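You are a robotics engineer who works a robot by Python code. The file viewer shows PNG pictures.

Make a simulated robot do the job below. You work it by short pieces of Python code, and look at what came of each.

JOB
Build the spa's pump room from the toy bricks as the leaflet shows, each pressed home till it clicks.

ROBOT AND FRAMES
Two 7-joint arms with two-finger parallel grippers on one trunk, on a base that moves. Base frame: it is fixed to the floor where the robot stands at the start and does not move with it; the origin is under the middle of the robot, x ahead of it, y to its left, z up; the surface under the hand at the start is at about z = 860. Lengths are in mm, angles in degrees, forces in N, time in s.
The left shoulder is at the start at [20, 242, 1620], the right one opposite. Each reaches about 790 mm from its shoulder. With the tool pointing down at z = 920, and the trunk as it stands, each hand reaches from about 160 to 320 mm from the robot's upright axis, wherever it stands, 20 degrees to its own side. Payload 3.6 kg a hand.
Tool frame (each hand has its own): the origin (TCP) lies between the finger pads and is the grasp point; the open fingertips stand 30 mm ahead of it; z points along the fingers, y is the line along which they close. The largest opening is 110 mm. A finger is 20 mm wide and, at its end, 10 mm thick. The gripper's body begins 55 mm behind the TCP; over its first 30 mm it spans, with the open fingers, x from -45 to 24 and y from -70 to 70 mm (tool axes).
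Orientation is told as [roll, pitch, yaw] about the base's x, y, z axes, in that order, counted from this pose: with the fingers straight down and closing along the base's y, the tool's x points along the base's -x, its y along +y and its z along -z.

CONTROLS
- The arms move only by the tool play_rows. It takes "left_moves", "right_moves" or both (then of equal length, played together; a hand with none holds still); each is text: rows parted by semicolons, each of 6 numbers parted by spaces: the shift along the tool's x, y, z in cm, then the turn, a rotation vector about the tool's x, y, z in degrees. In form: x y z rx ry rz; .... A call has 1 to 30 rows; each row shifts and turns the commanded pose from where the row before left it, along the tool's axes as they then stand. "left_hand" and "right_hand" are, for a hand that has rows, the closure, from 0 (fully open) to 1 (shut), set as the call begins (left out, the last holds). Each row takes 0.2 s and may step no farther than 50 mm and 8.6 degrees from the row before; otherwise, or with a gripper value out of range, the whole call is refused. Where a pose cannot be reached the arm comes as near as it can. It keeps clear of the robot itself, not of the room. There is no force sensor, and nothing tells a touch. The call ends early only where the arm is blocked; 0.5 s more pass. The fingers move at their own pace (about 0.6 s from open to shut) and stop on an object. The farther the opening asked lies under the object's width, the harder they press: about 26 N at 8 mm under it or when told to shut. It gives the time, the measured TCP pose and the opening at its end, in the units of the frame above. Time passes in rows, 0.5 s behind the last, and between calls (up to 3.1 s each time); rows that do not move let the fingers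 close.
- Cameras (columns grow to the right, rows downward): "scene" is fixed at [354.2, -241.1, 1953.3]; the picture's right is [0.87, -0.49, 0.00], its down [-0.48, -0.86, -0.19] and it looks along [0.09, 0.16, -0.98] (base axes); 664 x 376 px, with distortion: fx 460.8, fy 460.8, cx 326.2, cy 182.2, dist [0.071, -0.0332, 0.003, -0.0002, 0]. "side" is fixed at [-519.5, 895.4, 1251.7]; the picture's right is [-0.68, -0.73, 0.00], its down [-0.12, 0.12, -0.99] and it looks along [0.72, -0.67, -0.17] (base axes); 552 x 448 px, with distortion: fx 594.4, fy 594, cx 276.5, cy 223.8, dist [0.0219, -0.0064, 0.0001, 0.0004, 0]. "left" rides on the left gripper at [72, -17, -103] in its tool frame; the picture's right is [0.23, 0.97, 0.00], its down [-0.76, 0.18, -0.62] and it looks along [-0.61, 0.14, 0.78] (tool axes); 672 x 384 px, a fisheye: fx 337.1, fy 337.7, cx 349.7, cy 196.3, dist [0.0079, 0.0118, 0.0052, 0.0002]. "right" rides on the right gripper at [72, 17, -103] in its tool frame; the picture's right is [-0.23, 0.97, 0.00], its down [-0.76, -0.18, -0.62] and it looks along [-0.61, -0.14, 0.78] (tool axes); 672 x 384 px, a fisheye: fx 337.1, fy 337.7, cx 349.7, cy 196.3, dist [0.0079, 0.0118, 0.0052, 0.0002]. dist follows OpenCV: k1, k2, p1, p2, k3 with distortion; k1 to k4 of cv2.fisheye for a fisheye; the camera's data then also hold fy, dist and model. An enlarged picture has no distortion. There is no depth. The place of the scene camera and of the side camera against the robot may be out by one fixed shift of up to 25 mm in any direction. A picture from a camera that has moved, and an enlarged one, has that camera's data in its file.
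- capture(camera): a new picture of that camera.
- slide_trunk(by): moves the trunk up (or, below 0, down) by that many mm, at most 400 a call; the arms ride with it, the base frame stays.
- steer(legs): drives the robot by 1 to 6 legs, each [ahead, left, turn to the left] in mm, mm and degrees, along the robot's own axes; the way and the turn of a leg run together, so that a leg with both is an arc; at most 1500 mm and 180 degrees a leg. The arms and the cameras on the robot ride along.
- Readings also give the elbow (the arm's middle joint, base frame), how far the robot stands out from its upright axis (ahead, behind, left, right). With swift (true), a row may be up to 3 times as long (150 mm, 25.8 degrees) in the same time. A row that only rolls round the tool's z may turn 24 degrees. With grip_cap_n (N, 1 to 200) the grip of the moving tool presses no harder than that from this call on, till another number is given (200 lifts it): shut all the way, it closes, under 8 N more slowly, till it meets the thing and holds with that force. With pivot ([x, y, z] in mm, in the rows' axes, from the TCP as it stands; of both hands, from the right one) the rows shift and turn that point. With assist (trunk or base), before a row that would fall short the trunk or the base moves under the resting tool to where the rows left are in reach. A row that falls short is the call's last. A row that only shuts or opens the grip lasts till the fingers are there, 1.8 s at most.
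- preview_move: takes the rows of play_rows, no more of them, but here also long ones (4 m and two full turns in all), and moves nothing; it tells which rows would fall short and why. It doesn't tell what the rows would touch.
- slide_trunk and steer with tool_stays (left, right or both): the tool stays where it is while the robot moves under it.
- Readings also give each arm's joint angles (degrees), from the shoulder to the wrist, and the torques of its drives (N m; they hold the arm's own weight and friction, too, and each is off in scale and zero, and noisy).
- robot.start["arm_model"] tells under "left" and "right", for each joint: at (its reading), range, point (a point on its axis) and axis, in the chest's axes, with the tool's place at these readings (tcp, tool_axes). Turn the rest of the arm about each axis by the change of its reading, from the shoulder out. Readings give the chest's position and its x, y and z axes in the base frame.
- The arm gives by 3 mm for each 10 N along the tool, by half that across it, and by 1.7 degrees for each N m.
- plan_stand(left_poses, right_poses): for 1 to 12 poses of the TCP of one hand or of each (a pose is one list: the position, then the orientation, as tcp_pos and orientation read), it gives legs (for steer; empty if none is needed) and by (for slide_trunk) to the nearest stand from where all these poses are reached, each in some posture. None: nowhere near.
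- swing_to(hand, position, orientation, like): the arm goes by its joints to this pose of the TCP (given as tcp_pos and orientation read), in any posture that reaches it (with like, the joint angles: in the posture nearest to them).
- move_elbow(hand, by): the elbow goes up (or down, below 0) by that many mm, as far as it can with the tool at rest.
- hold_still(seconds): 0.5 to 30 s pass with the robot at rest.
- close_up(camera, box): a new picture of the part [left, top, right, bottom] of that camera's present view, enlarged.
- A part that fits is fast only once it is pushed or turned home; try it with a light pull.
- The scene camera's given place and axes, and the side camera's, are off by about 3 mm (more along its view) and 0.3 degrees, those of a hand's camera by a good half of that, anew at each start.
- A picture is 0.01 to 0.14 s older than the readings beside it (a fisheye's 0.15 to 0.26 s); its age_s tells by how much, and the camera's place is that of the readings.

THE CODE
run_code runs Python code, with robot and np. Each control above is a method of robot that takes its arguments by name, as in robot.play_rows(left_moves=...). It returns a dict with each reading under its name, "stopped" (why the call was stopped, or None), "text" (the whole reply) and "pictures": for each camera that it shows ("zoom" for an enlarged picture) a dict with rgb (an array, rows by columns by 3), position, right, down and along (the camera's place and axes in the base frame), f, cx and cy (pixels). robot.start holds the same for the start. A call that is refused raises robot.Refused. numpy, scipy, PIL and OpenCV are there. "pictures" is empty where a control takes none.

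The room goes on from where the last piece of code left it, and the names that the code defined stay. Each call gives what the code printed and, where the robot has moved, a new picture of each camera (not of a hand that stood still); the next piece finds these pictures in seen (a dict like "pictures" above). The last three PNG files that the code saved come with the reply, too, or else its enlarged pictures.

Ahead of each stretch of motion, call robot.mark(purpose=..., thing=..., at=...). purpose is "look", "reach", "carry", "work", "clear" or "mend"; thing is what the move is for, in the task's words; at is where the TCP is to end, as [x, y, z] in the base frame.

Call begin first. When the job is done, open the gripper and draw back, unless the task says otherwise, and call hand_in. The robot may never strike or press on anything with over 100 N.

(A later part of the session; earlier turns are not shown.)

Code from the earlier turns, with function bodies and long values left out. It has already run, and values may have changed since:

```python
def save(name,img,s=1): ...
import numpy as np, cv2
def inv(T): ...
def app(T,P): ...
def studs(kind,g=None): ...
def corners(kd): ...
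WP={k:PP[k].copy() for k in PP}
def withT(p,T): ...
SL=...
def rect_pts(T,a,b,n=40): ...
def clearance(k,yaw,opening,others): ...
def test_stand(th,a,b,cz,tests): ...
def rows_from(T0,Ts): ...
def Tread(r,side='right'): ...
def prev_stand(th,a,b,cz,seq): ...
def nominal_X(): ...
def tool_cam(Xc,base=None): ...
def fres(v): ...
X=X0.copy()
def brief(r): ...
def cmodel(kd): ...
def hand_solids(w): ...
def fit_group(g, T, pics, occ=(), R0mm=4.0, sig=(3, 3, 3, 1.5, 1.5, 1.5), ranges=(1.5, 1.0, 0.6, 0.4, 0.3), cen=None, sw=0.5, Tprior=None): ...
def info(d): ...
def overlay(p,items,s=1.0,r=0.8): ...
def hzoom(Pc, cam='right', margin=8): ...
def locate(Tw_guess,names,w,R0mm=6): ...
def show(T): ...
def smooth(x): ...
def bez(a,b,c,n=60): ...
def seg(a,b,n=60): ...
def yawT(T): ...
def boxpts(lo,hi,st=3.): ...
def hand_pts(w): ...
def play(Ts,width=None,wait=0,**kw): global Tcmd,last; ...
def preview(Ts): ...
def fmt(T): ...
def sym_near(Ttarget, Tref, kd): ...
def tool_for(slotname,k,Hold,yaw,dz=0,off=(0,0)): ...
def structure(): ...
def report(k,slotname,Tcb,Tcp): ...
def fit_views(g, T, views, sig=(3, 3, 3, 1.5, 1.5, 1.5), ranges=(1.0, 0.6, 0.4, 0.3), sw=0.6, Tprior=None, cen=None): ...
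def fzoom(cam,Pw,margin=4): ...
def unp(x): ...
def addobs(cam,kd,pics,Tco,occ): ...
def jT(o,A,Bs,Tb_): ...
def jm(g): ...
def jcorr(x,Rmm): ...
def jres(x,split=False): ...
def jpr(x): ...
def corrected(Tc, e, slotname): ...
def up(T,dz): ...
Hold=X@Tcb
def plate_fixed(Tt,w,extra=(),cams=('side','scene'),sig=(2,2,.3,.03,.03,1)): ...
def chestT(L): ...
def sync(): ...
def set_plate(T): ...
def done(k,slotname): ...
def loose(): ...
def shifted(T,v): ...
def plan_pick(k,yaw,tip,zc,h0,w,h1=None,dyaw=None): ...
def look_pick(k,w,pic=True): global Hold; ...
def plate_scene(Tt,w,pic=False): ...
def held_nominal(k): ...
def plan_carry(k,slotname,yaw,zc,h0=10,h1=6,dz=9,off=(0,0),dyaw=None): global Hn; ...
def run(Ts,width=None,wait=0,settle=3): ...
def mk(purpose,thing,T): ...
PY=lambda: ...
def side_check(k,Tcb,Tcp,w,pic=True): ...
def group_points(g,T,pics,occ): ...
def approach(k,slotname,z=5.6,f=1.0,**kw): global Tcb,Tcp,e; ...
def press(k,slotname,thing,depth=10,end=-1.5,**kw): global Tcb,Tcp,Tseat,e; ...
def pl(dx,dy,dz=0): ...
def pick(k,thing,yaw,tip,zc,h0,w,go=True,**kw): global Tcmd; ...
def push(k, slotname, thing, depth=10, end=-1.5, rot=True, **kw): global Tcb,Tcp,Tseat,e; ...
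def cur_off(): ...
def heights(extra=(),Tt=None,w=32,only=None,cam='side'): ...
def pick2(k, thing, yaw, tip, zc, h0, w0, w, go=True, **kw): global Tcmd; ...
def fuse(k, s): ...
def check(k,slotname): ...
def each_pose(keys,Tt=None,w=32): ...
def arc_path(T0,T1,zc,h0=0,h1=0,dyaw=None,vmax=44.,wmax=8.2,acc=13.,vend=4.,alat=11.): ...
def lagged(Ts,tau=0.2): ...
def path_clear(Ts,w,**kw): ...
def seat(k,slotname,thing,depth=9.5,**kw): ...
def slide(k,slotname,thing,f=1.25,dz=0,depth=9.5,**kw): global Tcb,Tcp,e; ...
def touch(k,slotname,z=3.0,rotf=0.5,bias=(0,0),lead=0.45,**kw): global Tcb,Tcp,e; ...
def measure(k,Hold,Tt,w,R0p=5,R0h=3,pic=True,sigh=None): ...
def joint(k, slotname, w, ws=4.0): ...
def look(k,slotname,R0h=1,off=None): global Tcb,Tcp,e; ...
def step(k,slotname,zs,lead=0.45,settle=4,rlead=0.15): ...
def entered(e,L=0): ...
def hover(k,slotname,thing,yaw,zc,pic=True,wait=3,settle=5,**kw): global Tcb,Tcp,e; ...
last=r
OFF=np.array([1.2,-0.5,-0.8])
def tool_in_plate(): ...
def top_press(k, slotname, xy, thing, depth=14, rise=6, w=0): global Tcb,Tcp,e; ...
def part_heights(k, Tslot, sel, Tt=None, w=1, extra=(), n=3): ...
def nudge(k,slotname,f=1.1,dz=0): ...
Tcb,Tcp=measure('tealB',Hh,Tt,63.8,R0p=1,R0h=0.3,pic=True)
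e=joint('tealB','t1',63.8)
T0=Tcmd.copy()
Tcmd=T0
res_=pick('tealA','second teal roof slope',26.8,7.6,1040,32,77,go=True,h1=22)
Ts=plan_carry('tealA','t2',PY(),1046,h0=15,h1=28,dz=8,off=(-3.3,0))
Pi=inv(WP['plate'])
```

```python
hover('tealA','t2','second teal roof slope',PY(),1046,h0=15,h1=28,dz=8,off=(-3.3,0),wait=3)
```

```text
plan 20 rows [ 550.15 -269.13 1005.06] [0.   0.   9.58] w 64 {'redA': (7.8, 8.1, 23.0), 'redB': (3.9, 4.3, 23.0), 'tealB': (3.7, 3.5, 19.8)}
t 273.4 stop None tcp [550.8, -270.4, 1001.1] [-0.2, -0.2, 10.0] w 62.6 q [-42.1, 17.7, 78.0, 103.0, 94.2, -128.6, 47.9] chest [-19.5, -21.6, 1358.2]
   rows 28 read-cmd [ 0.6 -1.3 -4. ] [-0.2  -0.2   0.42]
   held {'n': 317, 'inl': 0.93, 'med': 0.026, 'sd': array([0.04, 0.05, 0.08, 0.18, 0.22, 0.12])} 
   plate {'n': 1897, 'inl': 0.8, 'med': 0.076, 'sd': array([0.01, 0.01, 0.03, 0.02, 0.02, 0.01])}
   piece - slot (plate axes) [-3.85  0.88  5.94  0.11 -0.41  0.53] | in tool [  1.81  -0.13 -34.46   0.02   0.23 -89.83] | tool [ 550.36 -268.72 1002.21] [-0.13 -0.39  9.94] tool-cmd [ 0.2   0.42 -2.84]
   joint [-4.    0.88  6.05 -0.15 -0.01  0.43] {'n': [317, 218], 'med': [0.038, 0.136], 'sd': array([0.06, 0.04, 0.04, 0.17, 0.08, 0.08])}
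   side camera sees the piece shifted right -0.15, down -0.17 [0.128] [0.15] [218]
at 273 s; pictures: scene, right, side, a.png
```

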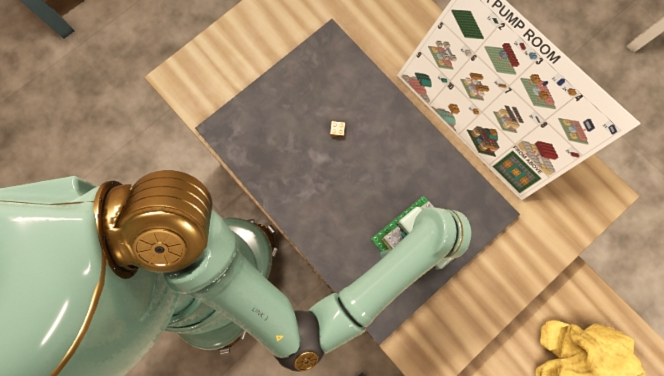

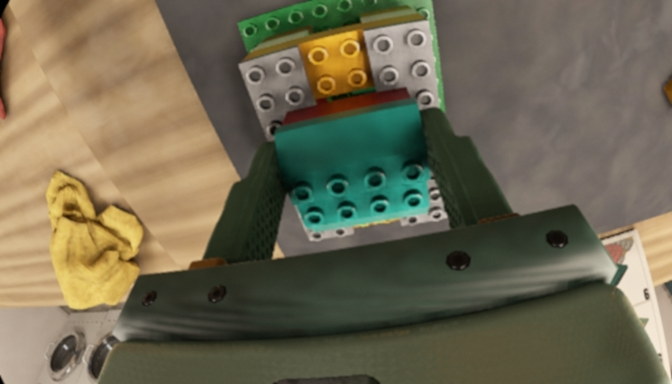

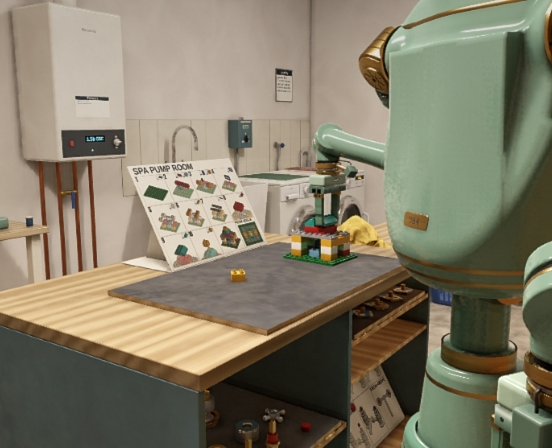

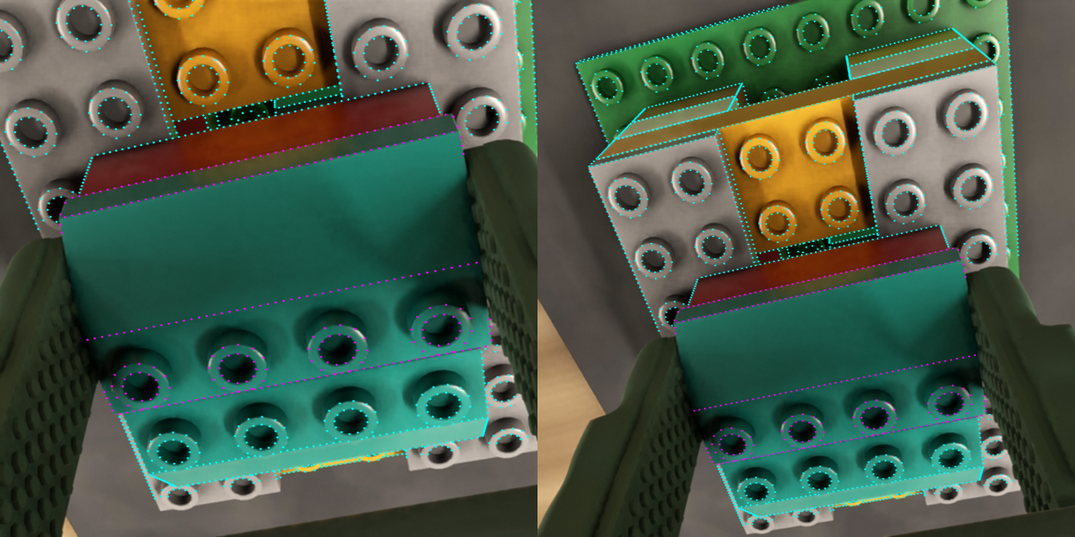

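```python
step('tealA','t2',[6.0,5.6,4.9,3.8,3.0],lead=0.4,settle=3,rlead=0.05); print(entered(e,24))
```

```text
t 275.1 stop None tcp [556.9, -270.3, 997.8] [-0.2, -0.1, 9.6] w 62.6 q [-41.1, 18.2, 78.4, 102.1, 93.8, -129.4, 48.2] chest [-18.8, -21.2, 1355.7]
   rows 8 read-cmd [ 3.1 -1.  -4.2] [-0.2 -0.1  0.4]
   held {'n': 317, 'inl': 0.94, 'med': 0.028, 'sd': array([0.04, 0.05, 0.09, 0.18, 0.22, 0.12])} 
   plate {'n': 1944, 'inl': 0.82, 'med': 0.077, 'sd': array([0.01, 0.01, 0.03, 0.02, 0.02, 0.01])}
   piece - slot (plate axes) [-0.15  0.29  3.95  0.23 -0.42  0.09] | in tool [  1.73  -0.09 -34.33   0.     0.36 -89.78] | tool [ 554.17 -268.68 1000.08] [-0.13 -0.42  9.45] tool-cmd [ 0.33  0.61 -1.93]
   joint [-0.22  0.26  3.99 -0.07 -0.15 -0.05] {'n': [317, 219], 'med': [0.027, 0.127], 'sd': array([0.06, 0.04, 0.04, 0.16, 0.08, 0.08])}
False
at 275 s; pictures: scene, right, side, 1116_zoom.png, 1117_zoom.png, 1118_zoom.png
```

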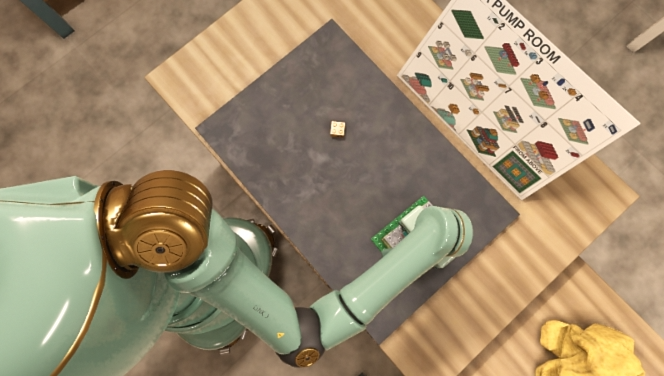

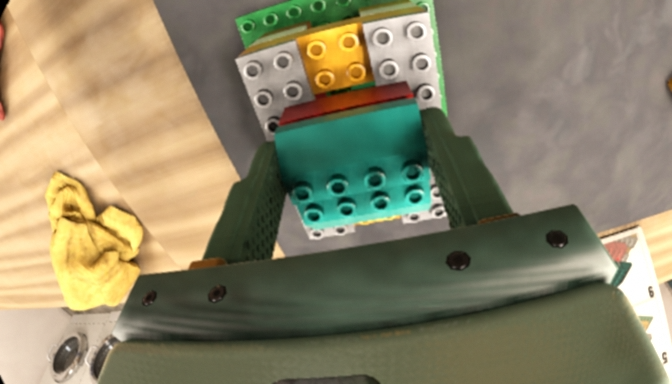

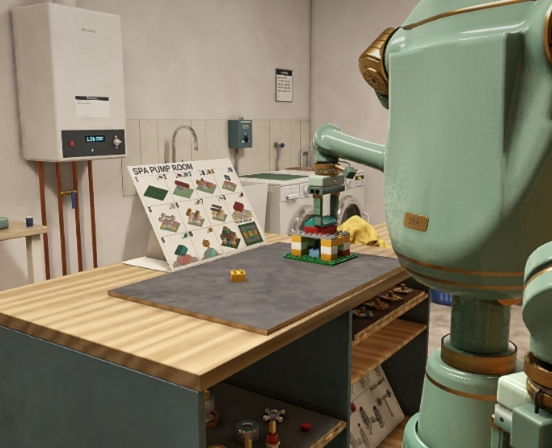

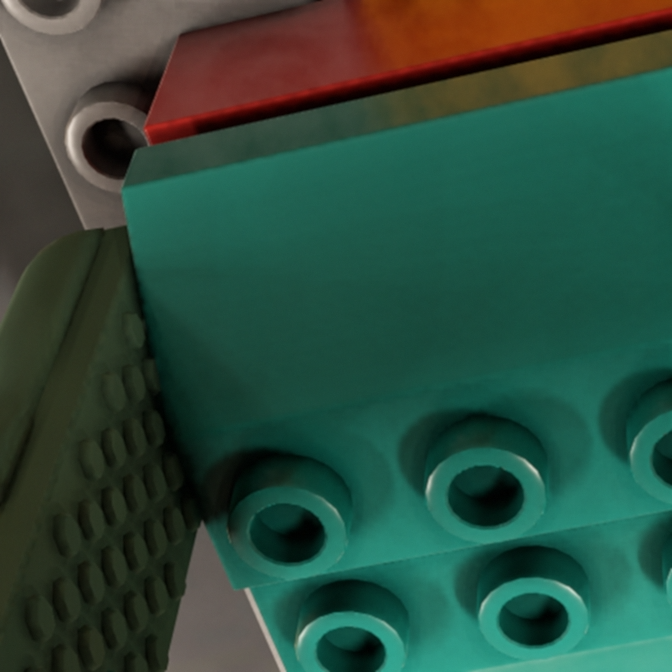

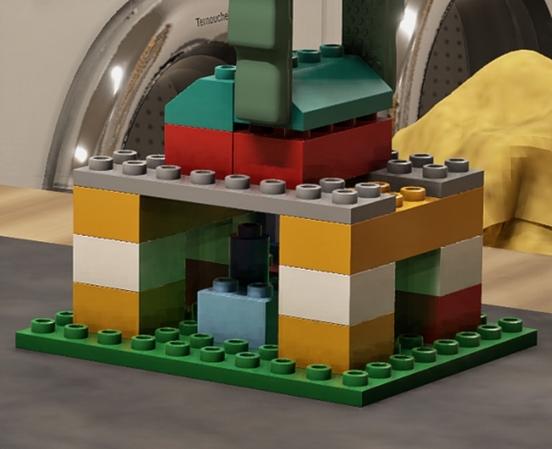

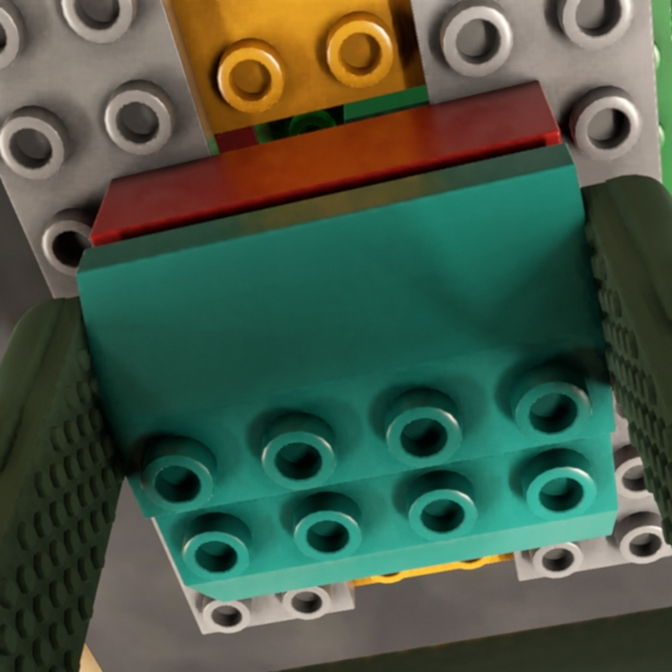

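```python
nudge('tealA','t2',1.0,dz=-1.0); print(entered(e,24))
```

```text
t 276.2 stop None tcp [556.9, -269.7, 997.4] [-0.1, 0.0, 9.6] w 62.6 q [-41.0, 18.3, 78.3, 101.7, 93.8, -129.3, 48.0] chest [-19.6, -22.3, 1356.9]
   rows 5 read-cmd [ 2.8 -0.2 -3.6] [-0.1   0.    0.36]
   held {'n': 317, 'inl': 0.94, 'med': 0.024, 'sd': array([0.04, 0.05, 0.09, 0.18, 0.22, 0.12])} 
   plate {'n': 1939, 'inl': 0.82, 'med': 0.077, 'sd': array([0.01, 0.01, 0.03, 0.02, 0.02, 0.01])}
   piece - slot (plate axes) [ 0.03  0.07  3.35  0.16 -0.34  0.12] | in tool [  1.77  -0.14 -34.4    0.01   0.22 -89.82] | tool [ 554.4  -268.87  999.56] [-0.06 -0.33  9.52] tool-cmd [ 0.3   0.65 -1.45]
   joint [-0.11  0.09  3.44 -0.05  0.02 -0.  ] {'n': [317, 218], 'med': [0.025, 0.129], 'sd': array([0.07, 0.04, 0.04, 0.17, 0.09, 0.08])}
True
at 276 s; pictures: scene, side, 1127_zoom.png, 1128_zoom.png, 1129_zoom.png
```

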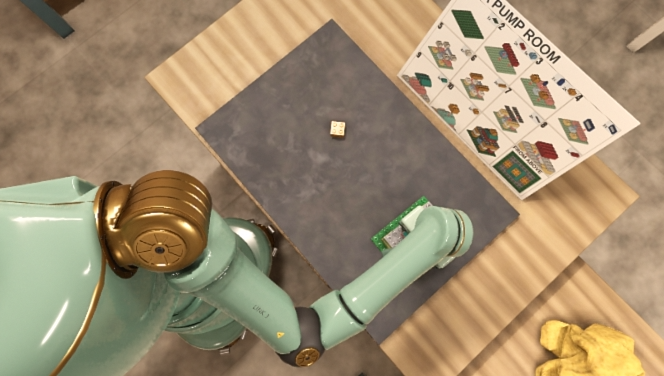

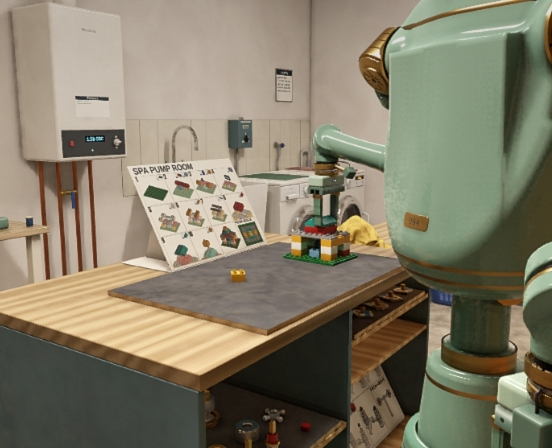

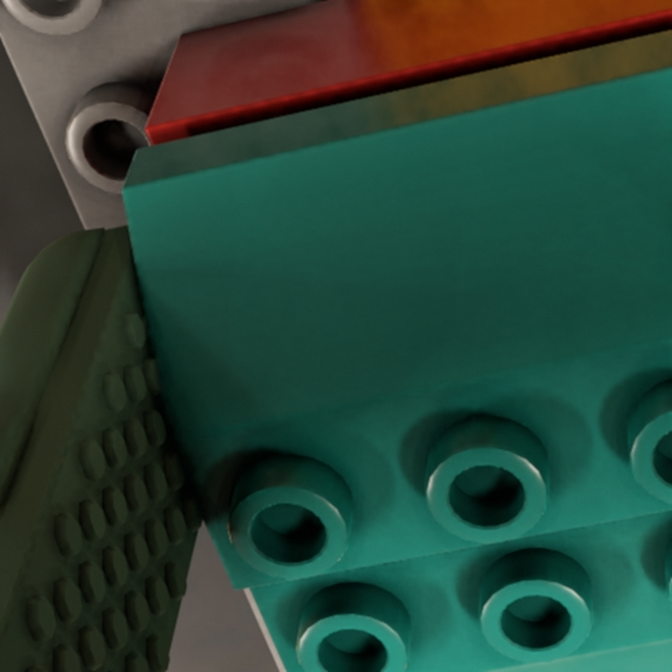

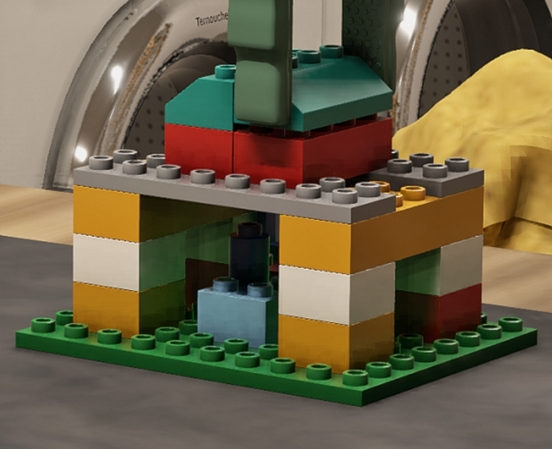

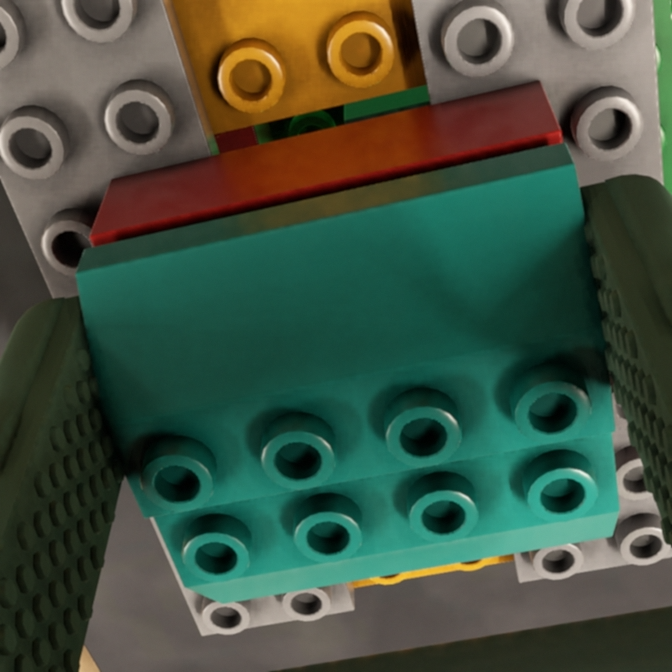

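```python
push('tealA','t2','second teal roof slope',depth=12.3,pic=False); e=joint('tealA','t2',last['right_width']+1); _=check('tealA','t2')
Tt=WP['plate']@inv(Tcp)@inv(X)
part_heights('tealA',SL['t2'],{'a':lambda P:P[:,0]>5,'b':lambda P:P[:,0]<-5,'low':lambda P:P[:,1]<-2,'high':lambda P:P[:,1]>-2},Tt,63.8,extra=[('tealA',SL['t2'])])
save('c.png',fzoom('side',app(WP['plate']@SL['t1'],corners('slope')),0)['rgb'],1.6)
```

```text
t 278.5 stop None tcp [556.5, -269.5, 994.1] [-0.3, -0.3, 9.6] w 62.6 q [-40.8, 17.9, 78.0, 101.7, 92.4, -128.1, 47.0] chest [-19.6, -22.3, 1356.8]
   rows 11 read-cmd [ 2.4  0.  -2. ] [-0.34 -0.28  0.36]
   torques [-6.0, 6.85, 4.02, 3.12, 0.16, -0.06, 0.0]
   held {'n': 257, 'inl': 0.94, 'med': 0.029, 'sd': array([0.04, 0.06, 0.11, 0.28, 0.24, 0.15])} 
   plate {'n': 1883, 'inl': 0.79, 'med': 0.081, 'sd': array([0.01, 0.01, 0.03, 0.02, 0.02, 0.01])}
   piece - slot (plate axes) [ 0.12  0.07 -0.16  0.12 -0.34  0.17] | in tool [  1.75  -0.11 -34.21  -0.37   0.46 -89.8 ] | tool [ 554.26 -268.76  995.84] [-0.34 -0.71  9.55] tool-cmd [ 0.16  0.79 -0.23]
   side camera sees the piece shifted right -0.17, down -0.33 [0.123] [0.063] [211]
   joint [-0.14  0.2   0.13 -0.05  0.21  0.04] {'n': [309, 218], 'med': [0.065, 0.089], 'sd': array([0.08, 0.05, 0.05, 0.17, 0.09, 0.09])}
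   heights {'plate': (-0.06, 781), 'lb': (-0.18, 119), 'redD': (0.08, 7), 'redC': (0.25, 40), 'rnd': (-0.13, 100), 'orA': (0.34, 44), 'orC': (0.28, 49), 'win': None, 'whD': (-0.11, 56), 'whC': (0.23, 64), 'whA': None, 'whB': (-0.04, 69), 'longB': (-0.06, 161), 'longA': (0.08, 79), 'greyB': (-0.07, 178), 'greyA': (-0.08, 495), 'redA': (0.01, 19), 'redB': (0.25, 126), 'tealB': (0.08, 89), 'tealA': (0.13, 218)}
   tealA {'a': [(0.22, 106), (0.17, 66)], 'b': [(0.22, 78), None], 'low': [(0.21, 153), None], 'high': [(0.36, 77), (0.17, 66)]}
at 279 s; pictures: scene, right, side, b.png, c.png
```

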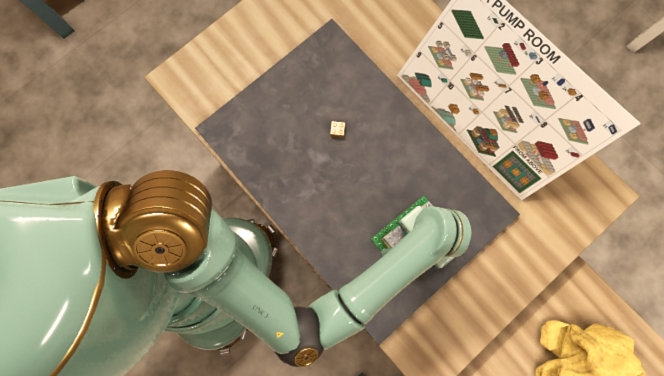

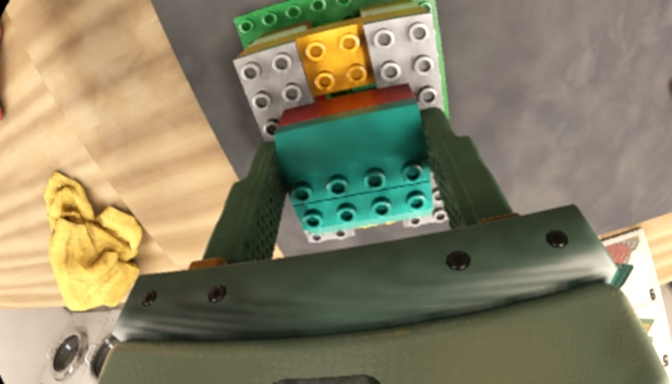

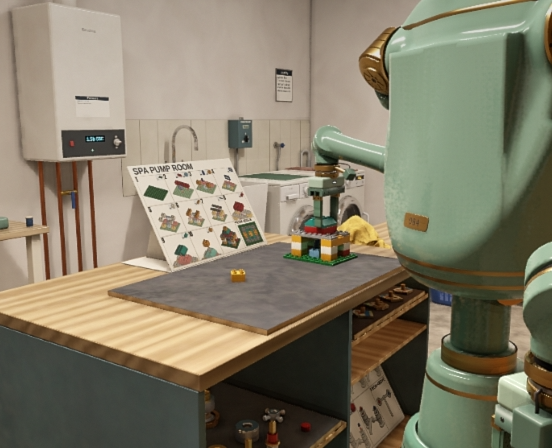

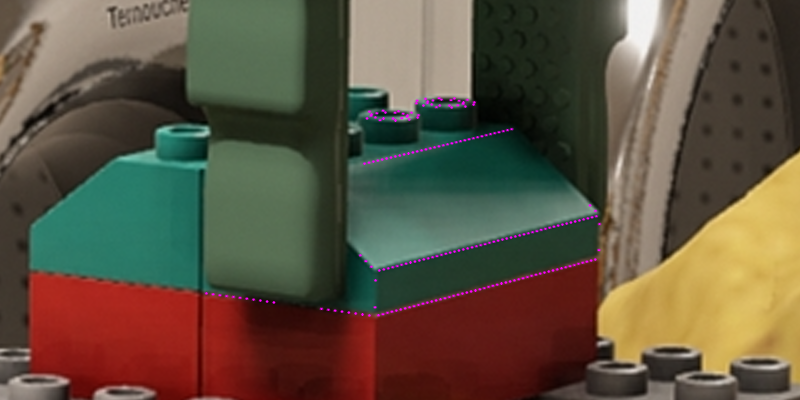

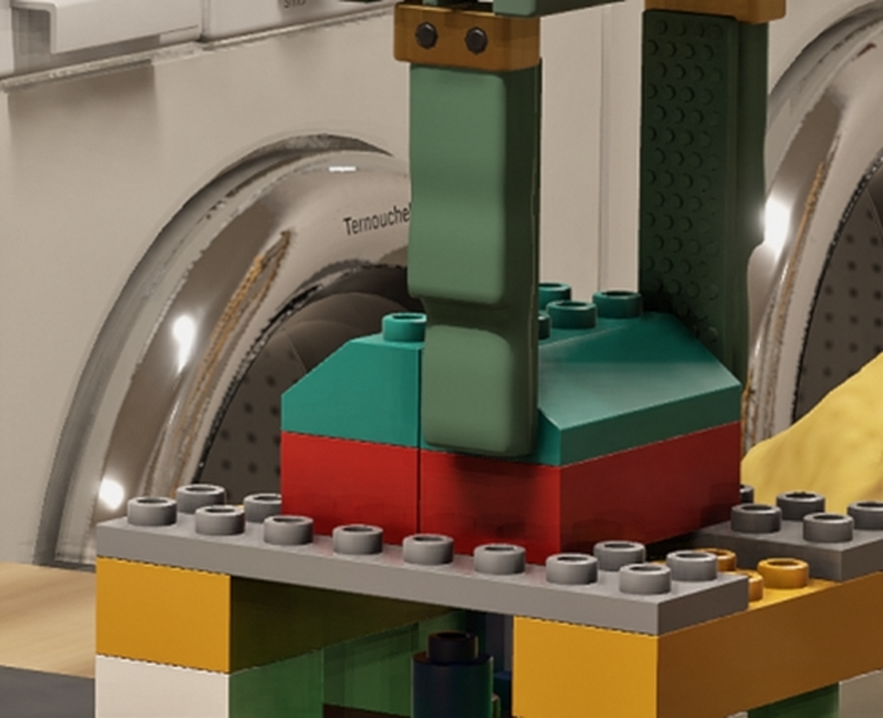

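```python
done('tealA','t2')
pick2('orB','orange top brick',54.9,8.5,1040,34,76,44,go=False,h1=22)
T0=Tcmd.copy();Tcmd=up(T0,34);Ts=plan_pick('orB',54.9,8.5,1040,0,44,h1=22);Tcmd=T0
Pi=inv(WP['plate'])
print(np.array([np.r_[T[:3,3],yawT(T),(Pi@shifted(T,OFF))[:3,3]-[0,0,31.4]] for T in Ts]).round(1)); print(preview([up(T0,34)]+Ts))
```

```text
lift {'redA': (9.6, 9.6, 0.0), 'redB': (6.3, 6.3, 0.0), 'tealB': (8.8, 8.8, 0.0), 'tealA': (5.1, 5.1, 4.1)}
plan 14 rows [542.98  47.47 911.52] [ 0.   0.  54.9] {'orB': (6.2, 5.7, 14.0)}
plan 14 rows [542.98  47.47 911.52] [ 0.   0.  54.9] {'orB': (6.2, 5.7, 14.0)}
[[ 553.9 -264.8 1037.2    9.8  -16.6    3.6  132.7]
 [ 553.3 -246.8 1040.    11.5  -14.2   21.5  135.6]
 [ 552.2 -216.  1040.    14.9  -10.2   52.1  135.6]
 [ 550.8 -174.7 1040.    20.4   -4.7   93.   135.6]
 [ 549.3 -132.  1040.    26.7    0.9  135.3  135.6]
 [ 547.8  -89.4 1039.5   33.4    6.5  177.6  135. ]
 [ 546.3  -47.  1034.5   39.9   12.1  219.6  130. ]
 [ 545.    -8.8 1022.6   45.6   17.1  257.5  118.2]
 [ 544.    18.7 1004.9   49.5   20.7  284.8  100.5]
 [ 543.4   36.7  981.9   52.1   23.1  302.7   77.4]
 [ 543.    45.6  955.1   53.9   24.3  311.6   50.7]
 [ 543.    47.5  934.3   54.9   24.5  313.4   29.8]
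 [ 543.    47.5  919.    54.9   24.5  313.4   14.6]
 [ 543.    47.5  911.5   54.9   24.5  313.4    7.1]]
True
at 279 s; pictures: scene, side
```

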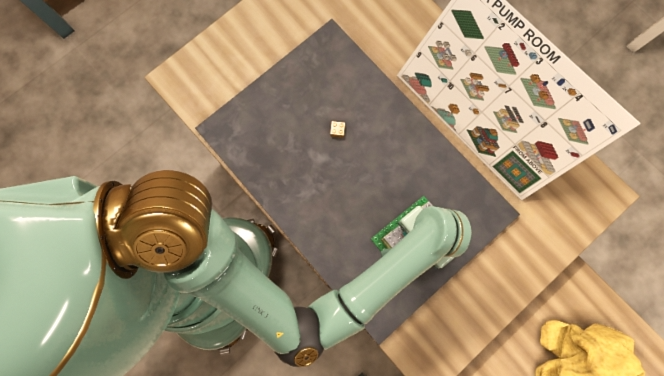

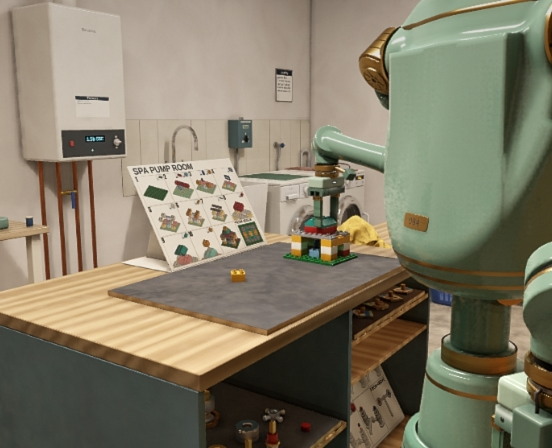

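```python
res_=pick2('orB','orange top brick',54.9,8.5,1040,34,76,44,go=True,h1=22); print(Hold.round(2))
_=heights(only=['tealA','tealB','greyA','greyB'])
save('c.png',fzoom('side',app(WP['plate']@SL['t1'],corners('slope')),0)['rgb'],2.2)
```

```text
lift {'redA': (9.6, 9.6, 0.0), 'redB': (6.3, 6.3, 0.0), 'tealB': (8.8, 8.8, 0.0), 'tealA': (5.1, 5.1, 4.1)}
plan 14 rows [542.98  47.47 911.52] [ 0.   0.  54.9] {'orB': (6.2, 5.7, 14.0)}
t 280.4 stop None tcp [555.1, -269.5, 1025.0] [-0.1, 0.0, 9.5] w 76.1 q [-45.6, 19.9, 79.5, 104.5, 100.4, -131.5, 53.0] chest [-20.0, -21.7, 1356.5]
   rows 6 read-cmd [ 1.   0.  -5.1] [-0.14  0.02  0.26]
t 283.7 stop None tcp [544.1, 46.1, 905.1] [-0.1, 0.0, 55.0] w 43.8 q [-14.5, 31.8, 24.2, 98.1, 73.1, -114.4, 38.2] chest [-20.0, -21.6, 1356.6]
   rows 16 read-cmd [ 1.1 -1.4 -6.4] [-0.1  0.   0.1]
   pick {'n': 288, 'inl': 0.79, 'med': 0.059, 'sd': array([0.08, 0.03, 0.15, 0.18, 0.16, 0.12])} in tool [  1.62  -0.57 -35.91   0.12   0.11 179.93] tool-cmd [-0.09 -1.49 -3.39]
   plate by scene {'n': 4270, 'inl': 0.8, 'med': 0.176, 'sd': array([0.03, 0.03, 0.05, 0.02, 0.02, 0.03])} moved [-0.03  0.    0.01  0.02  0.   -0.05]
[[ 1.    0.    0.   -1.62]
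 [ 0.   -1.    0.   -0.57]
 [ 0.   -0.   -1.   35.91]
 [ 0.    0.    0.    1.  ]]
   heights {'greyB': (-0.08, 178), 'greyA': (-0.06, 495), 'tealB': (0.08, 158), 'tealA': (0.1, 347)}
at 284 s; pictures: scene, right, side, a.png, c.png
```

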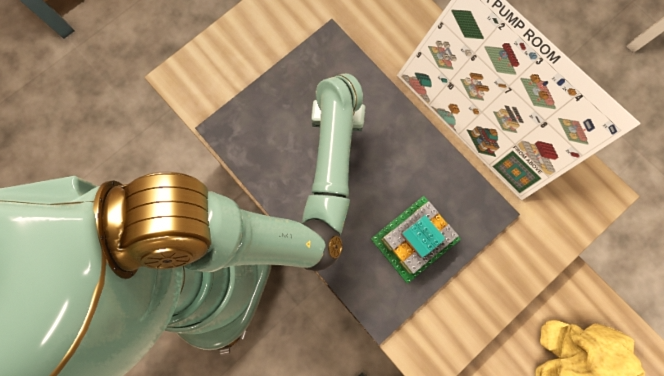

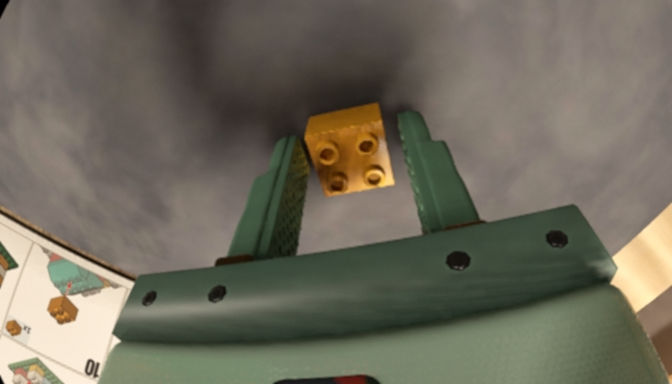

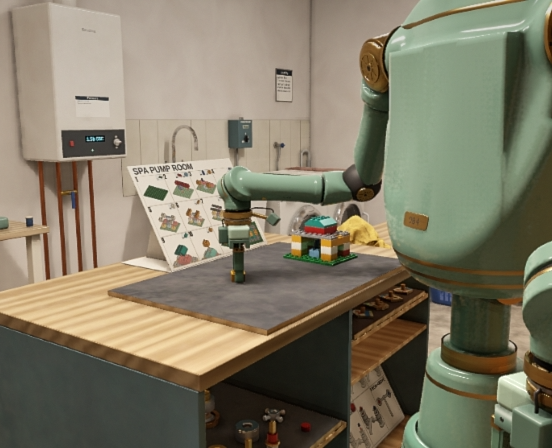

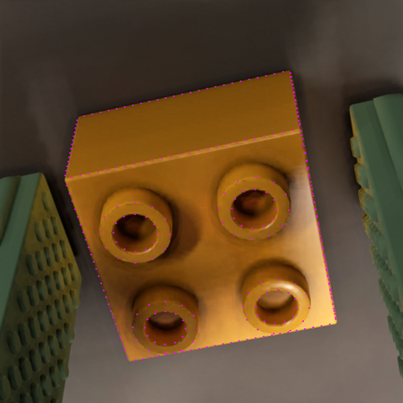

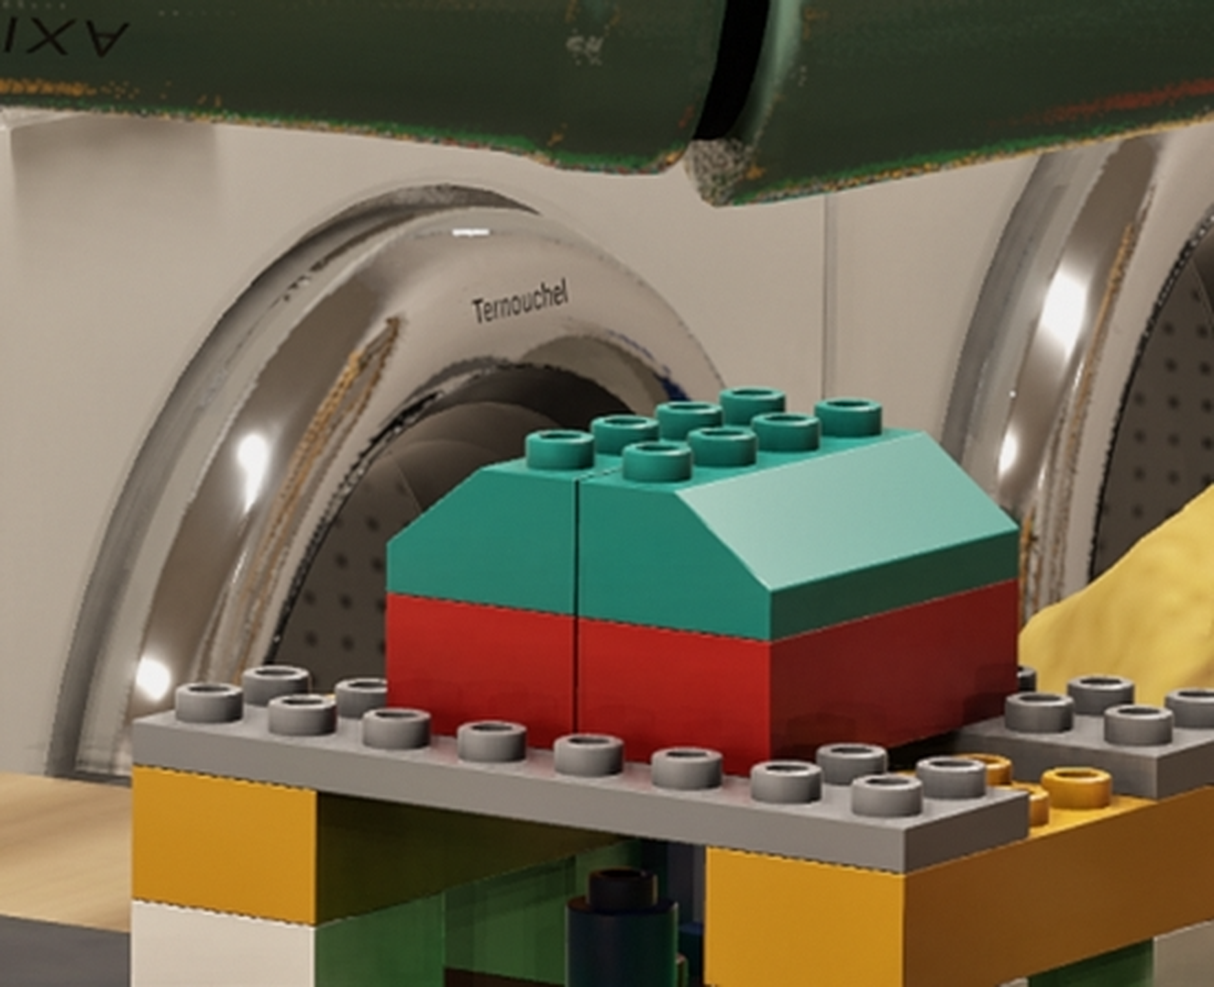

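```python
set_plate(res_[0])
Ts=plan_carry('orB','top',PY()+90,1052,h0=20,h1=14,dz=8.5)
Pi=inv(WP['plate'])
print(np.array([np.r_[T[:3,3],yawT(T),(Pi@shifted(T,OFF)@Hold)[:3,3]] for T in Ts]).round(1)); print(preview(Ts))
```

```text
plan 15 rows [ 571.17 -267.22 1026.23] [ 0.    0.   99.53] w 32 {'tealB': (4.4, 4.8, 18.0), 'tealA': (4.4, 4.8, 18.0)}
[[ 543.    47.5  924.1   54.9   25.9  314.2   15.1]
 [ 543.1   46.5  949.8   55.7   25.8  313.2   40.9]
 [ 543.8   38.2  982.9   57.6   25.1  304.9   74. ]
 [ 545.3   21.4 1009.6   60.3   23.8  288.2  100.7]
 [ 547.6   -4.5 1030.2   63.9   21.7  262.3  121.3]
 [ 551.   -41.9 1044.7   69.3   18.7  225.1  135.7]
 [ 554.8  -84.5 1051.1   75.7   15.3  182.6  142.2]
 [ 558.7 -127.4 1052.    82.3   11.8  139.7  143.1]
 [ 562.5 -170.1 1052.    88.4    8.4   97.   143.1]
 [ 565.8 -206.7 1052.    93.2    5.4   60.5  143.1]
 [ 568.3 -235.1 1052.    96.4    3.1   32.1  143.1]
 [ 570.1 -255.3 1050.8   98.3    1.5   11.9  141.9]
 [ 571.1 -265.9 1044.9   99.3    0.7    1.3  136. ]
 [ 571.2 -267.2 1034.    99.5    0.6    0.   125.1]
 [ 571.2 -267.2 1026.2   99.5    0.6    0.   117.3]]
True
at 284 s; pictures: scene, side
```

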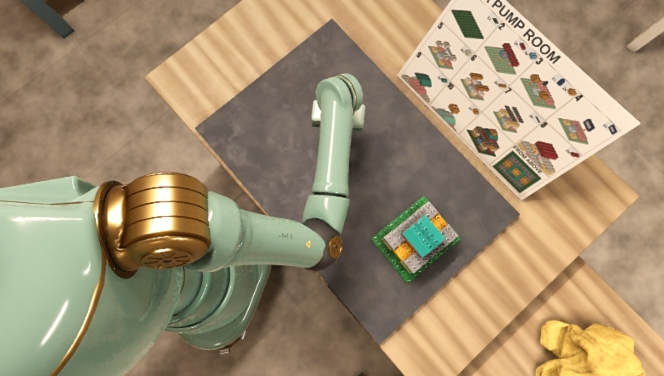

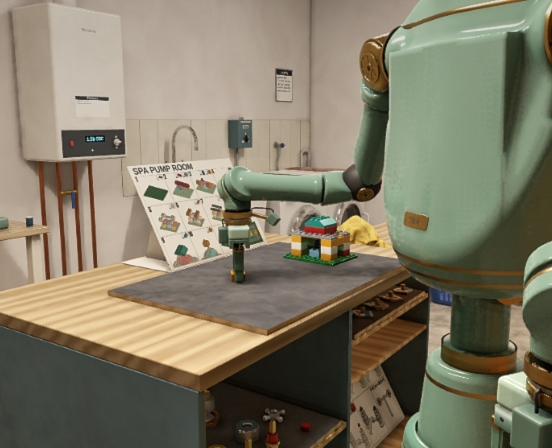

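```python
hover('orB','top','orange top brick',PY()+90,1052,h0=20,h1=14,dz=8.5,wait=3)
```

```text
plan 15 rows [ 571.17 -267.22 1026.23] [ 0.    0.   99.53] w 32 {'tealB': (4.4, 4.8, 18.0), 'tealA': (4.4, 4.8, 18.0)}
t 288.7 stop None tcp [572.9, -268.1, 1021.9] [0.0, 0.0, 99.4] w 30.9 q [-39.7, 22.0, 80.9, 100.7, 98.8, -136.5, -37.1] chest [-20.0, -21.6, 1356.0]
   rows 23 read-cmd [ 1.7 -0.9 -4.3] [ 0.    0.   -0.13]
   held {'n': 210, 'inl': 0.84, 'med': 0.018, 'sd': array([0.09, 0.05, 0.17, 0.28, 0.15, 0.19])} 
   plate {'n': 2648, 'inl': 0.82, 'med': 0.063, 'sd': array([0.01, 0.01, 0.04, 0.01, 0.02, 0.01])}
   piece - slot (plate axes) [ 0.18  1.1   7.73 -0.09  0.08 -0.17] | in tool [  1.64  -0.1  -34.47  -0.08  -0.29 179.85] | tool [ 572.29 -266.76 1023.22] [-0.   -0.19 99.51] tool-cmd [ 1.12  0.46 -3.02]
   joint [ 0.23  1.07  7.64 -0.27  0.05 -0.23] {'n': [210, 189], 'med': [0.036, 0.104], 'sd': array([0.03, 0.03, 0.04, 0.16, 0.14, 0.12])}
   side camera sees the piece shifted right -0.05, down 0.11 [0.14] [0.116] [189]
at 289 s; pictures: scene, right, side, a.png
```

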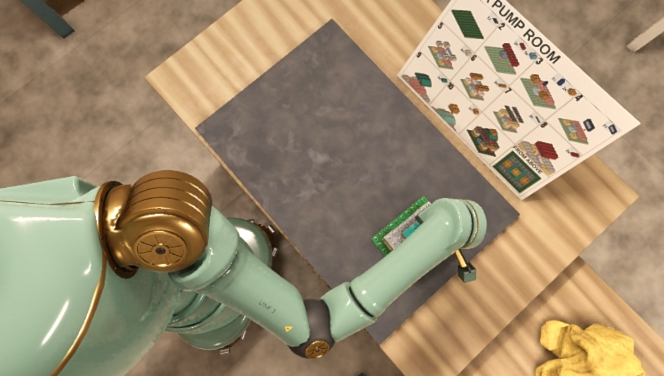

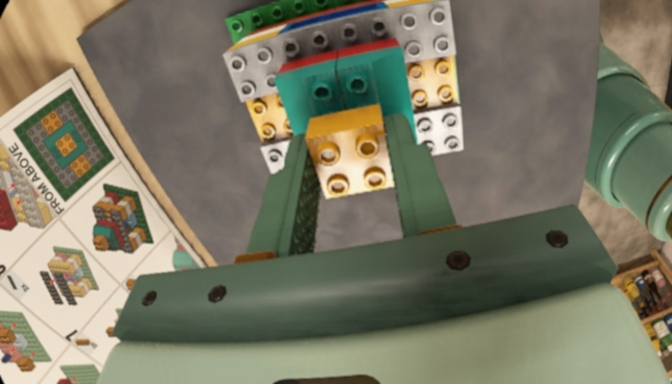

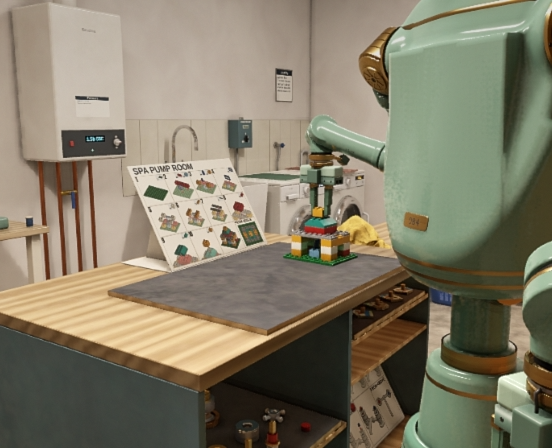

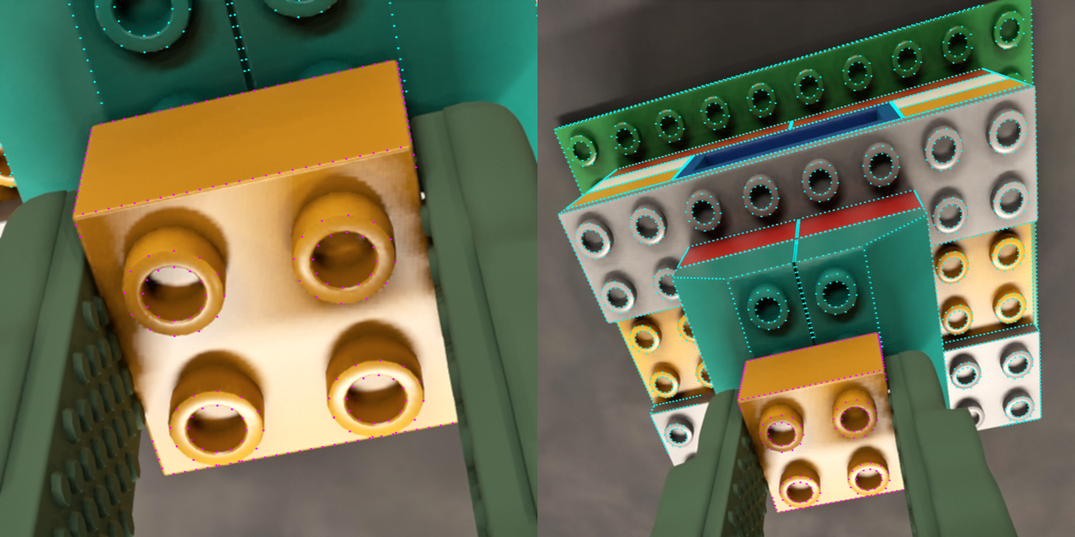

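```python
step('orB','top',[6.3,5.0,3.8,2.8],lead=0.25,settle=3); print(entered(e,8))
```

```text
t 290.2 stop None tcp [572.1, -267.7, 1018.4] [0.0, 0.0, 99.4] w 30.9 q [-39.2, 21.7, 80.8, 100.4, 97.9, -136.1, -37.9] chest [-20.0, -21.6, 1356.0]
   rows 7 read-cmd [ 1.   0.4 -3. ] [ 0.    0.02 -0.21]
   held {'n': 210, 'inl': 0.85, 'med': 0.017, 'sd': array([0.09, 0.05, 0.17, 0.29, 0.15, 0.19])} 
   plate {'n': 2642, 'inl': 0.83, 'med': 0.063, 'sd': array([0.01, 0.01, 0.04, 0.01, 0.02, 0.01])}
   piece - slot (plate axes) [-0.2   0.58  4.18 -0.08  0.04 -0.19] | in tool [  1.69  -0.15 -34.61  -0.06  -0.28 179.83] | tool [ 571.96 -267.4  1019.81] [-0.02 -0.2  99.51] tool-cmd [ 0.81  0.69 -1.58]
   joint [-0.16  0.58  4.21 -0.09 -0.14 -0.3 ] {'n': [210, 188], 'med': [0.022, 0.089], 'sd': array([0.03, 0.03, 0.04, 0.15, 0.13, 0.11])}
False
at 290 s; pictures: scene, right, side, 1178_zoom.png, 1179_zoom.png, 1180_zoom.png
```

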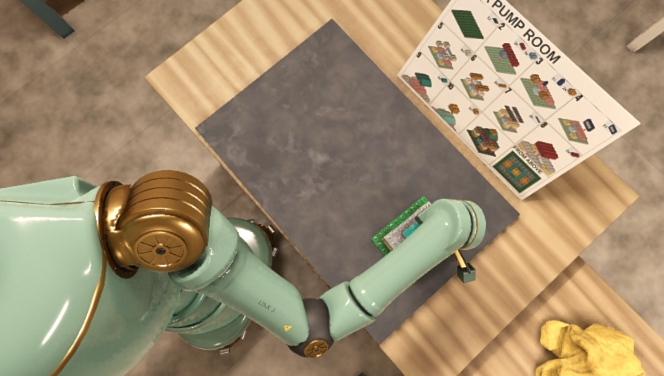

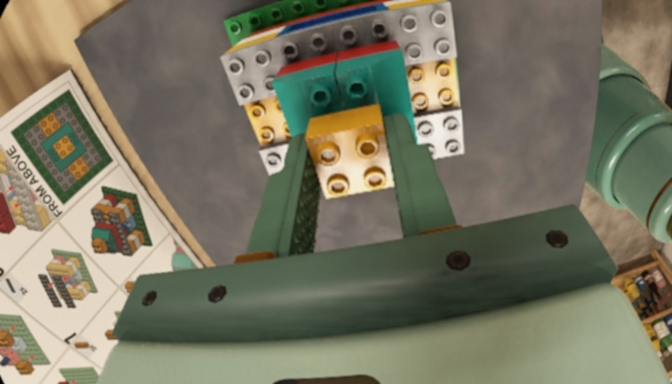

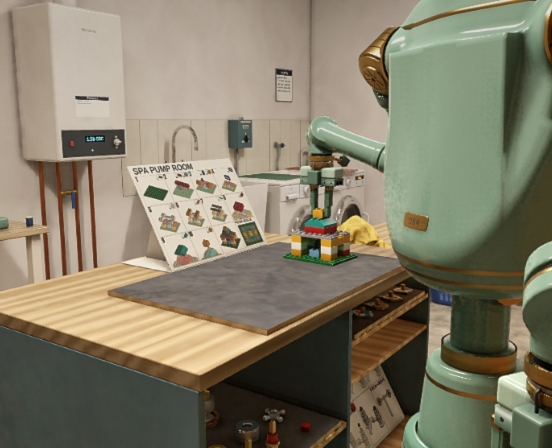

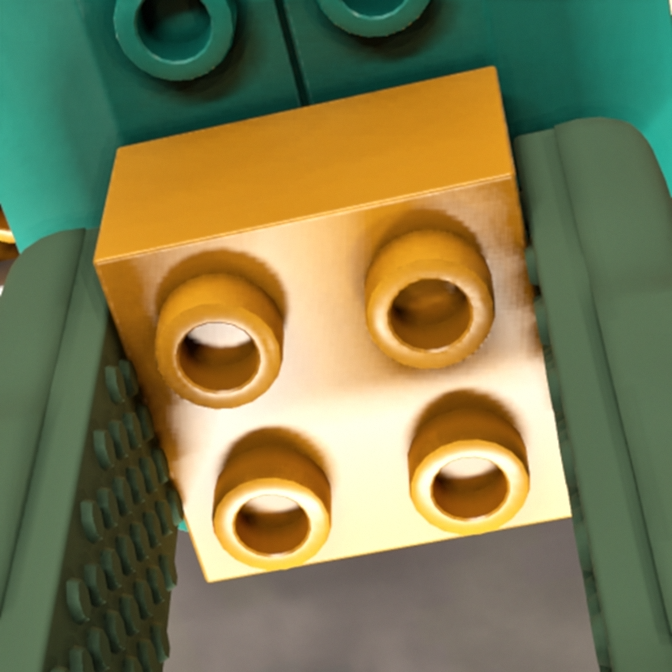

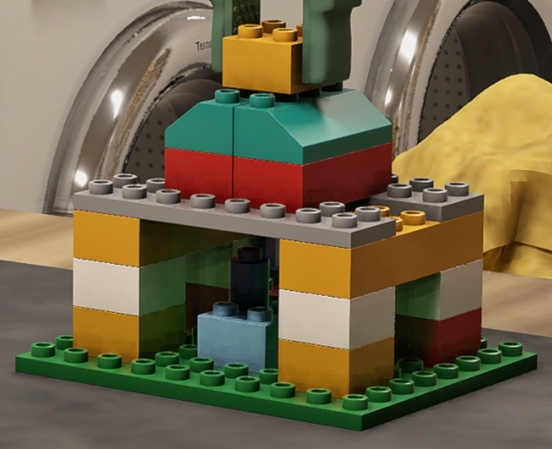

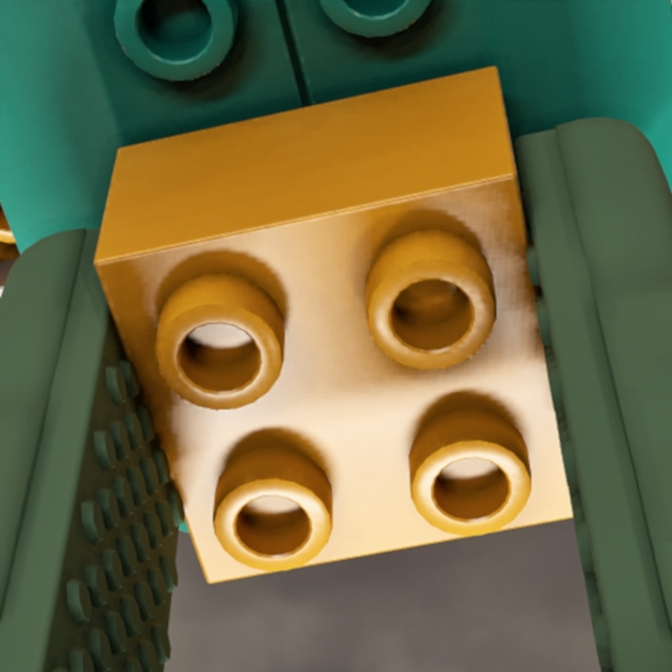

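```python
nudge('orB','top',1.1); print(entered(e,8))
```

```text
t 291.3 stop None tcp [572.7, -269.3, 1018.0] [0.0, -0.1, 100.0] w 30.9 q [-39.2, 21.8, 80.9, 100.1, 97.8, -136.1, -38.7] chest [-20.1, -21.5, 1356.0]
   rows 5 read-cmd [ 1.3 -0.6 -3.4] [ 0.   -0.08  0.17]
   held {'n': 210, 'inl': 0.84, 'med': 0.017, 'sd': array([0.09, 0.05, 0.17, 0.28, 0.15, 0.19])} 
   plate {'n': 2632, 'inl': 0.82, 'med': 0.064, 'sd': array([0.01, 0.01, 0.04, 0.01, 0.02, 0.01])}
   piece - slot (plate axes) [-0.03 -0.61  4.18 -0.06  0.02  0.28] | in tool [  1.65  -0.13 -34.51  -0.02  -0.29 179.82] | tool [ 572.36 -268.51 1019.71] [ -0.01  -0.23 100.  ] tool-cmd [ 0.92  0.17 -1.68]
   joint [ 0.03 -0.56  4.06 -0.05 -0.11  0.22] {'n': [210, 189], 'med': [0.021, 0.085], 'sd': array([0.03, 0.03, 0.04, 0.15, 0.13, 0.11])}
False
at 291 s; pictures: scene, side, 1187_zoom.png, 1188_zoom.png, 1189_zoom.png
```

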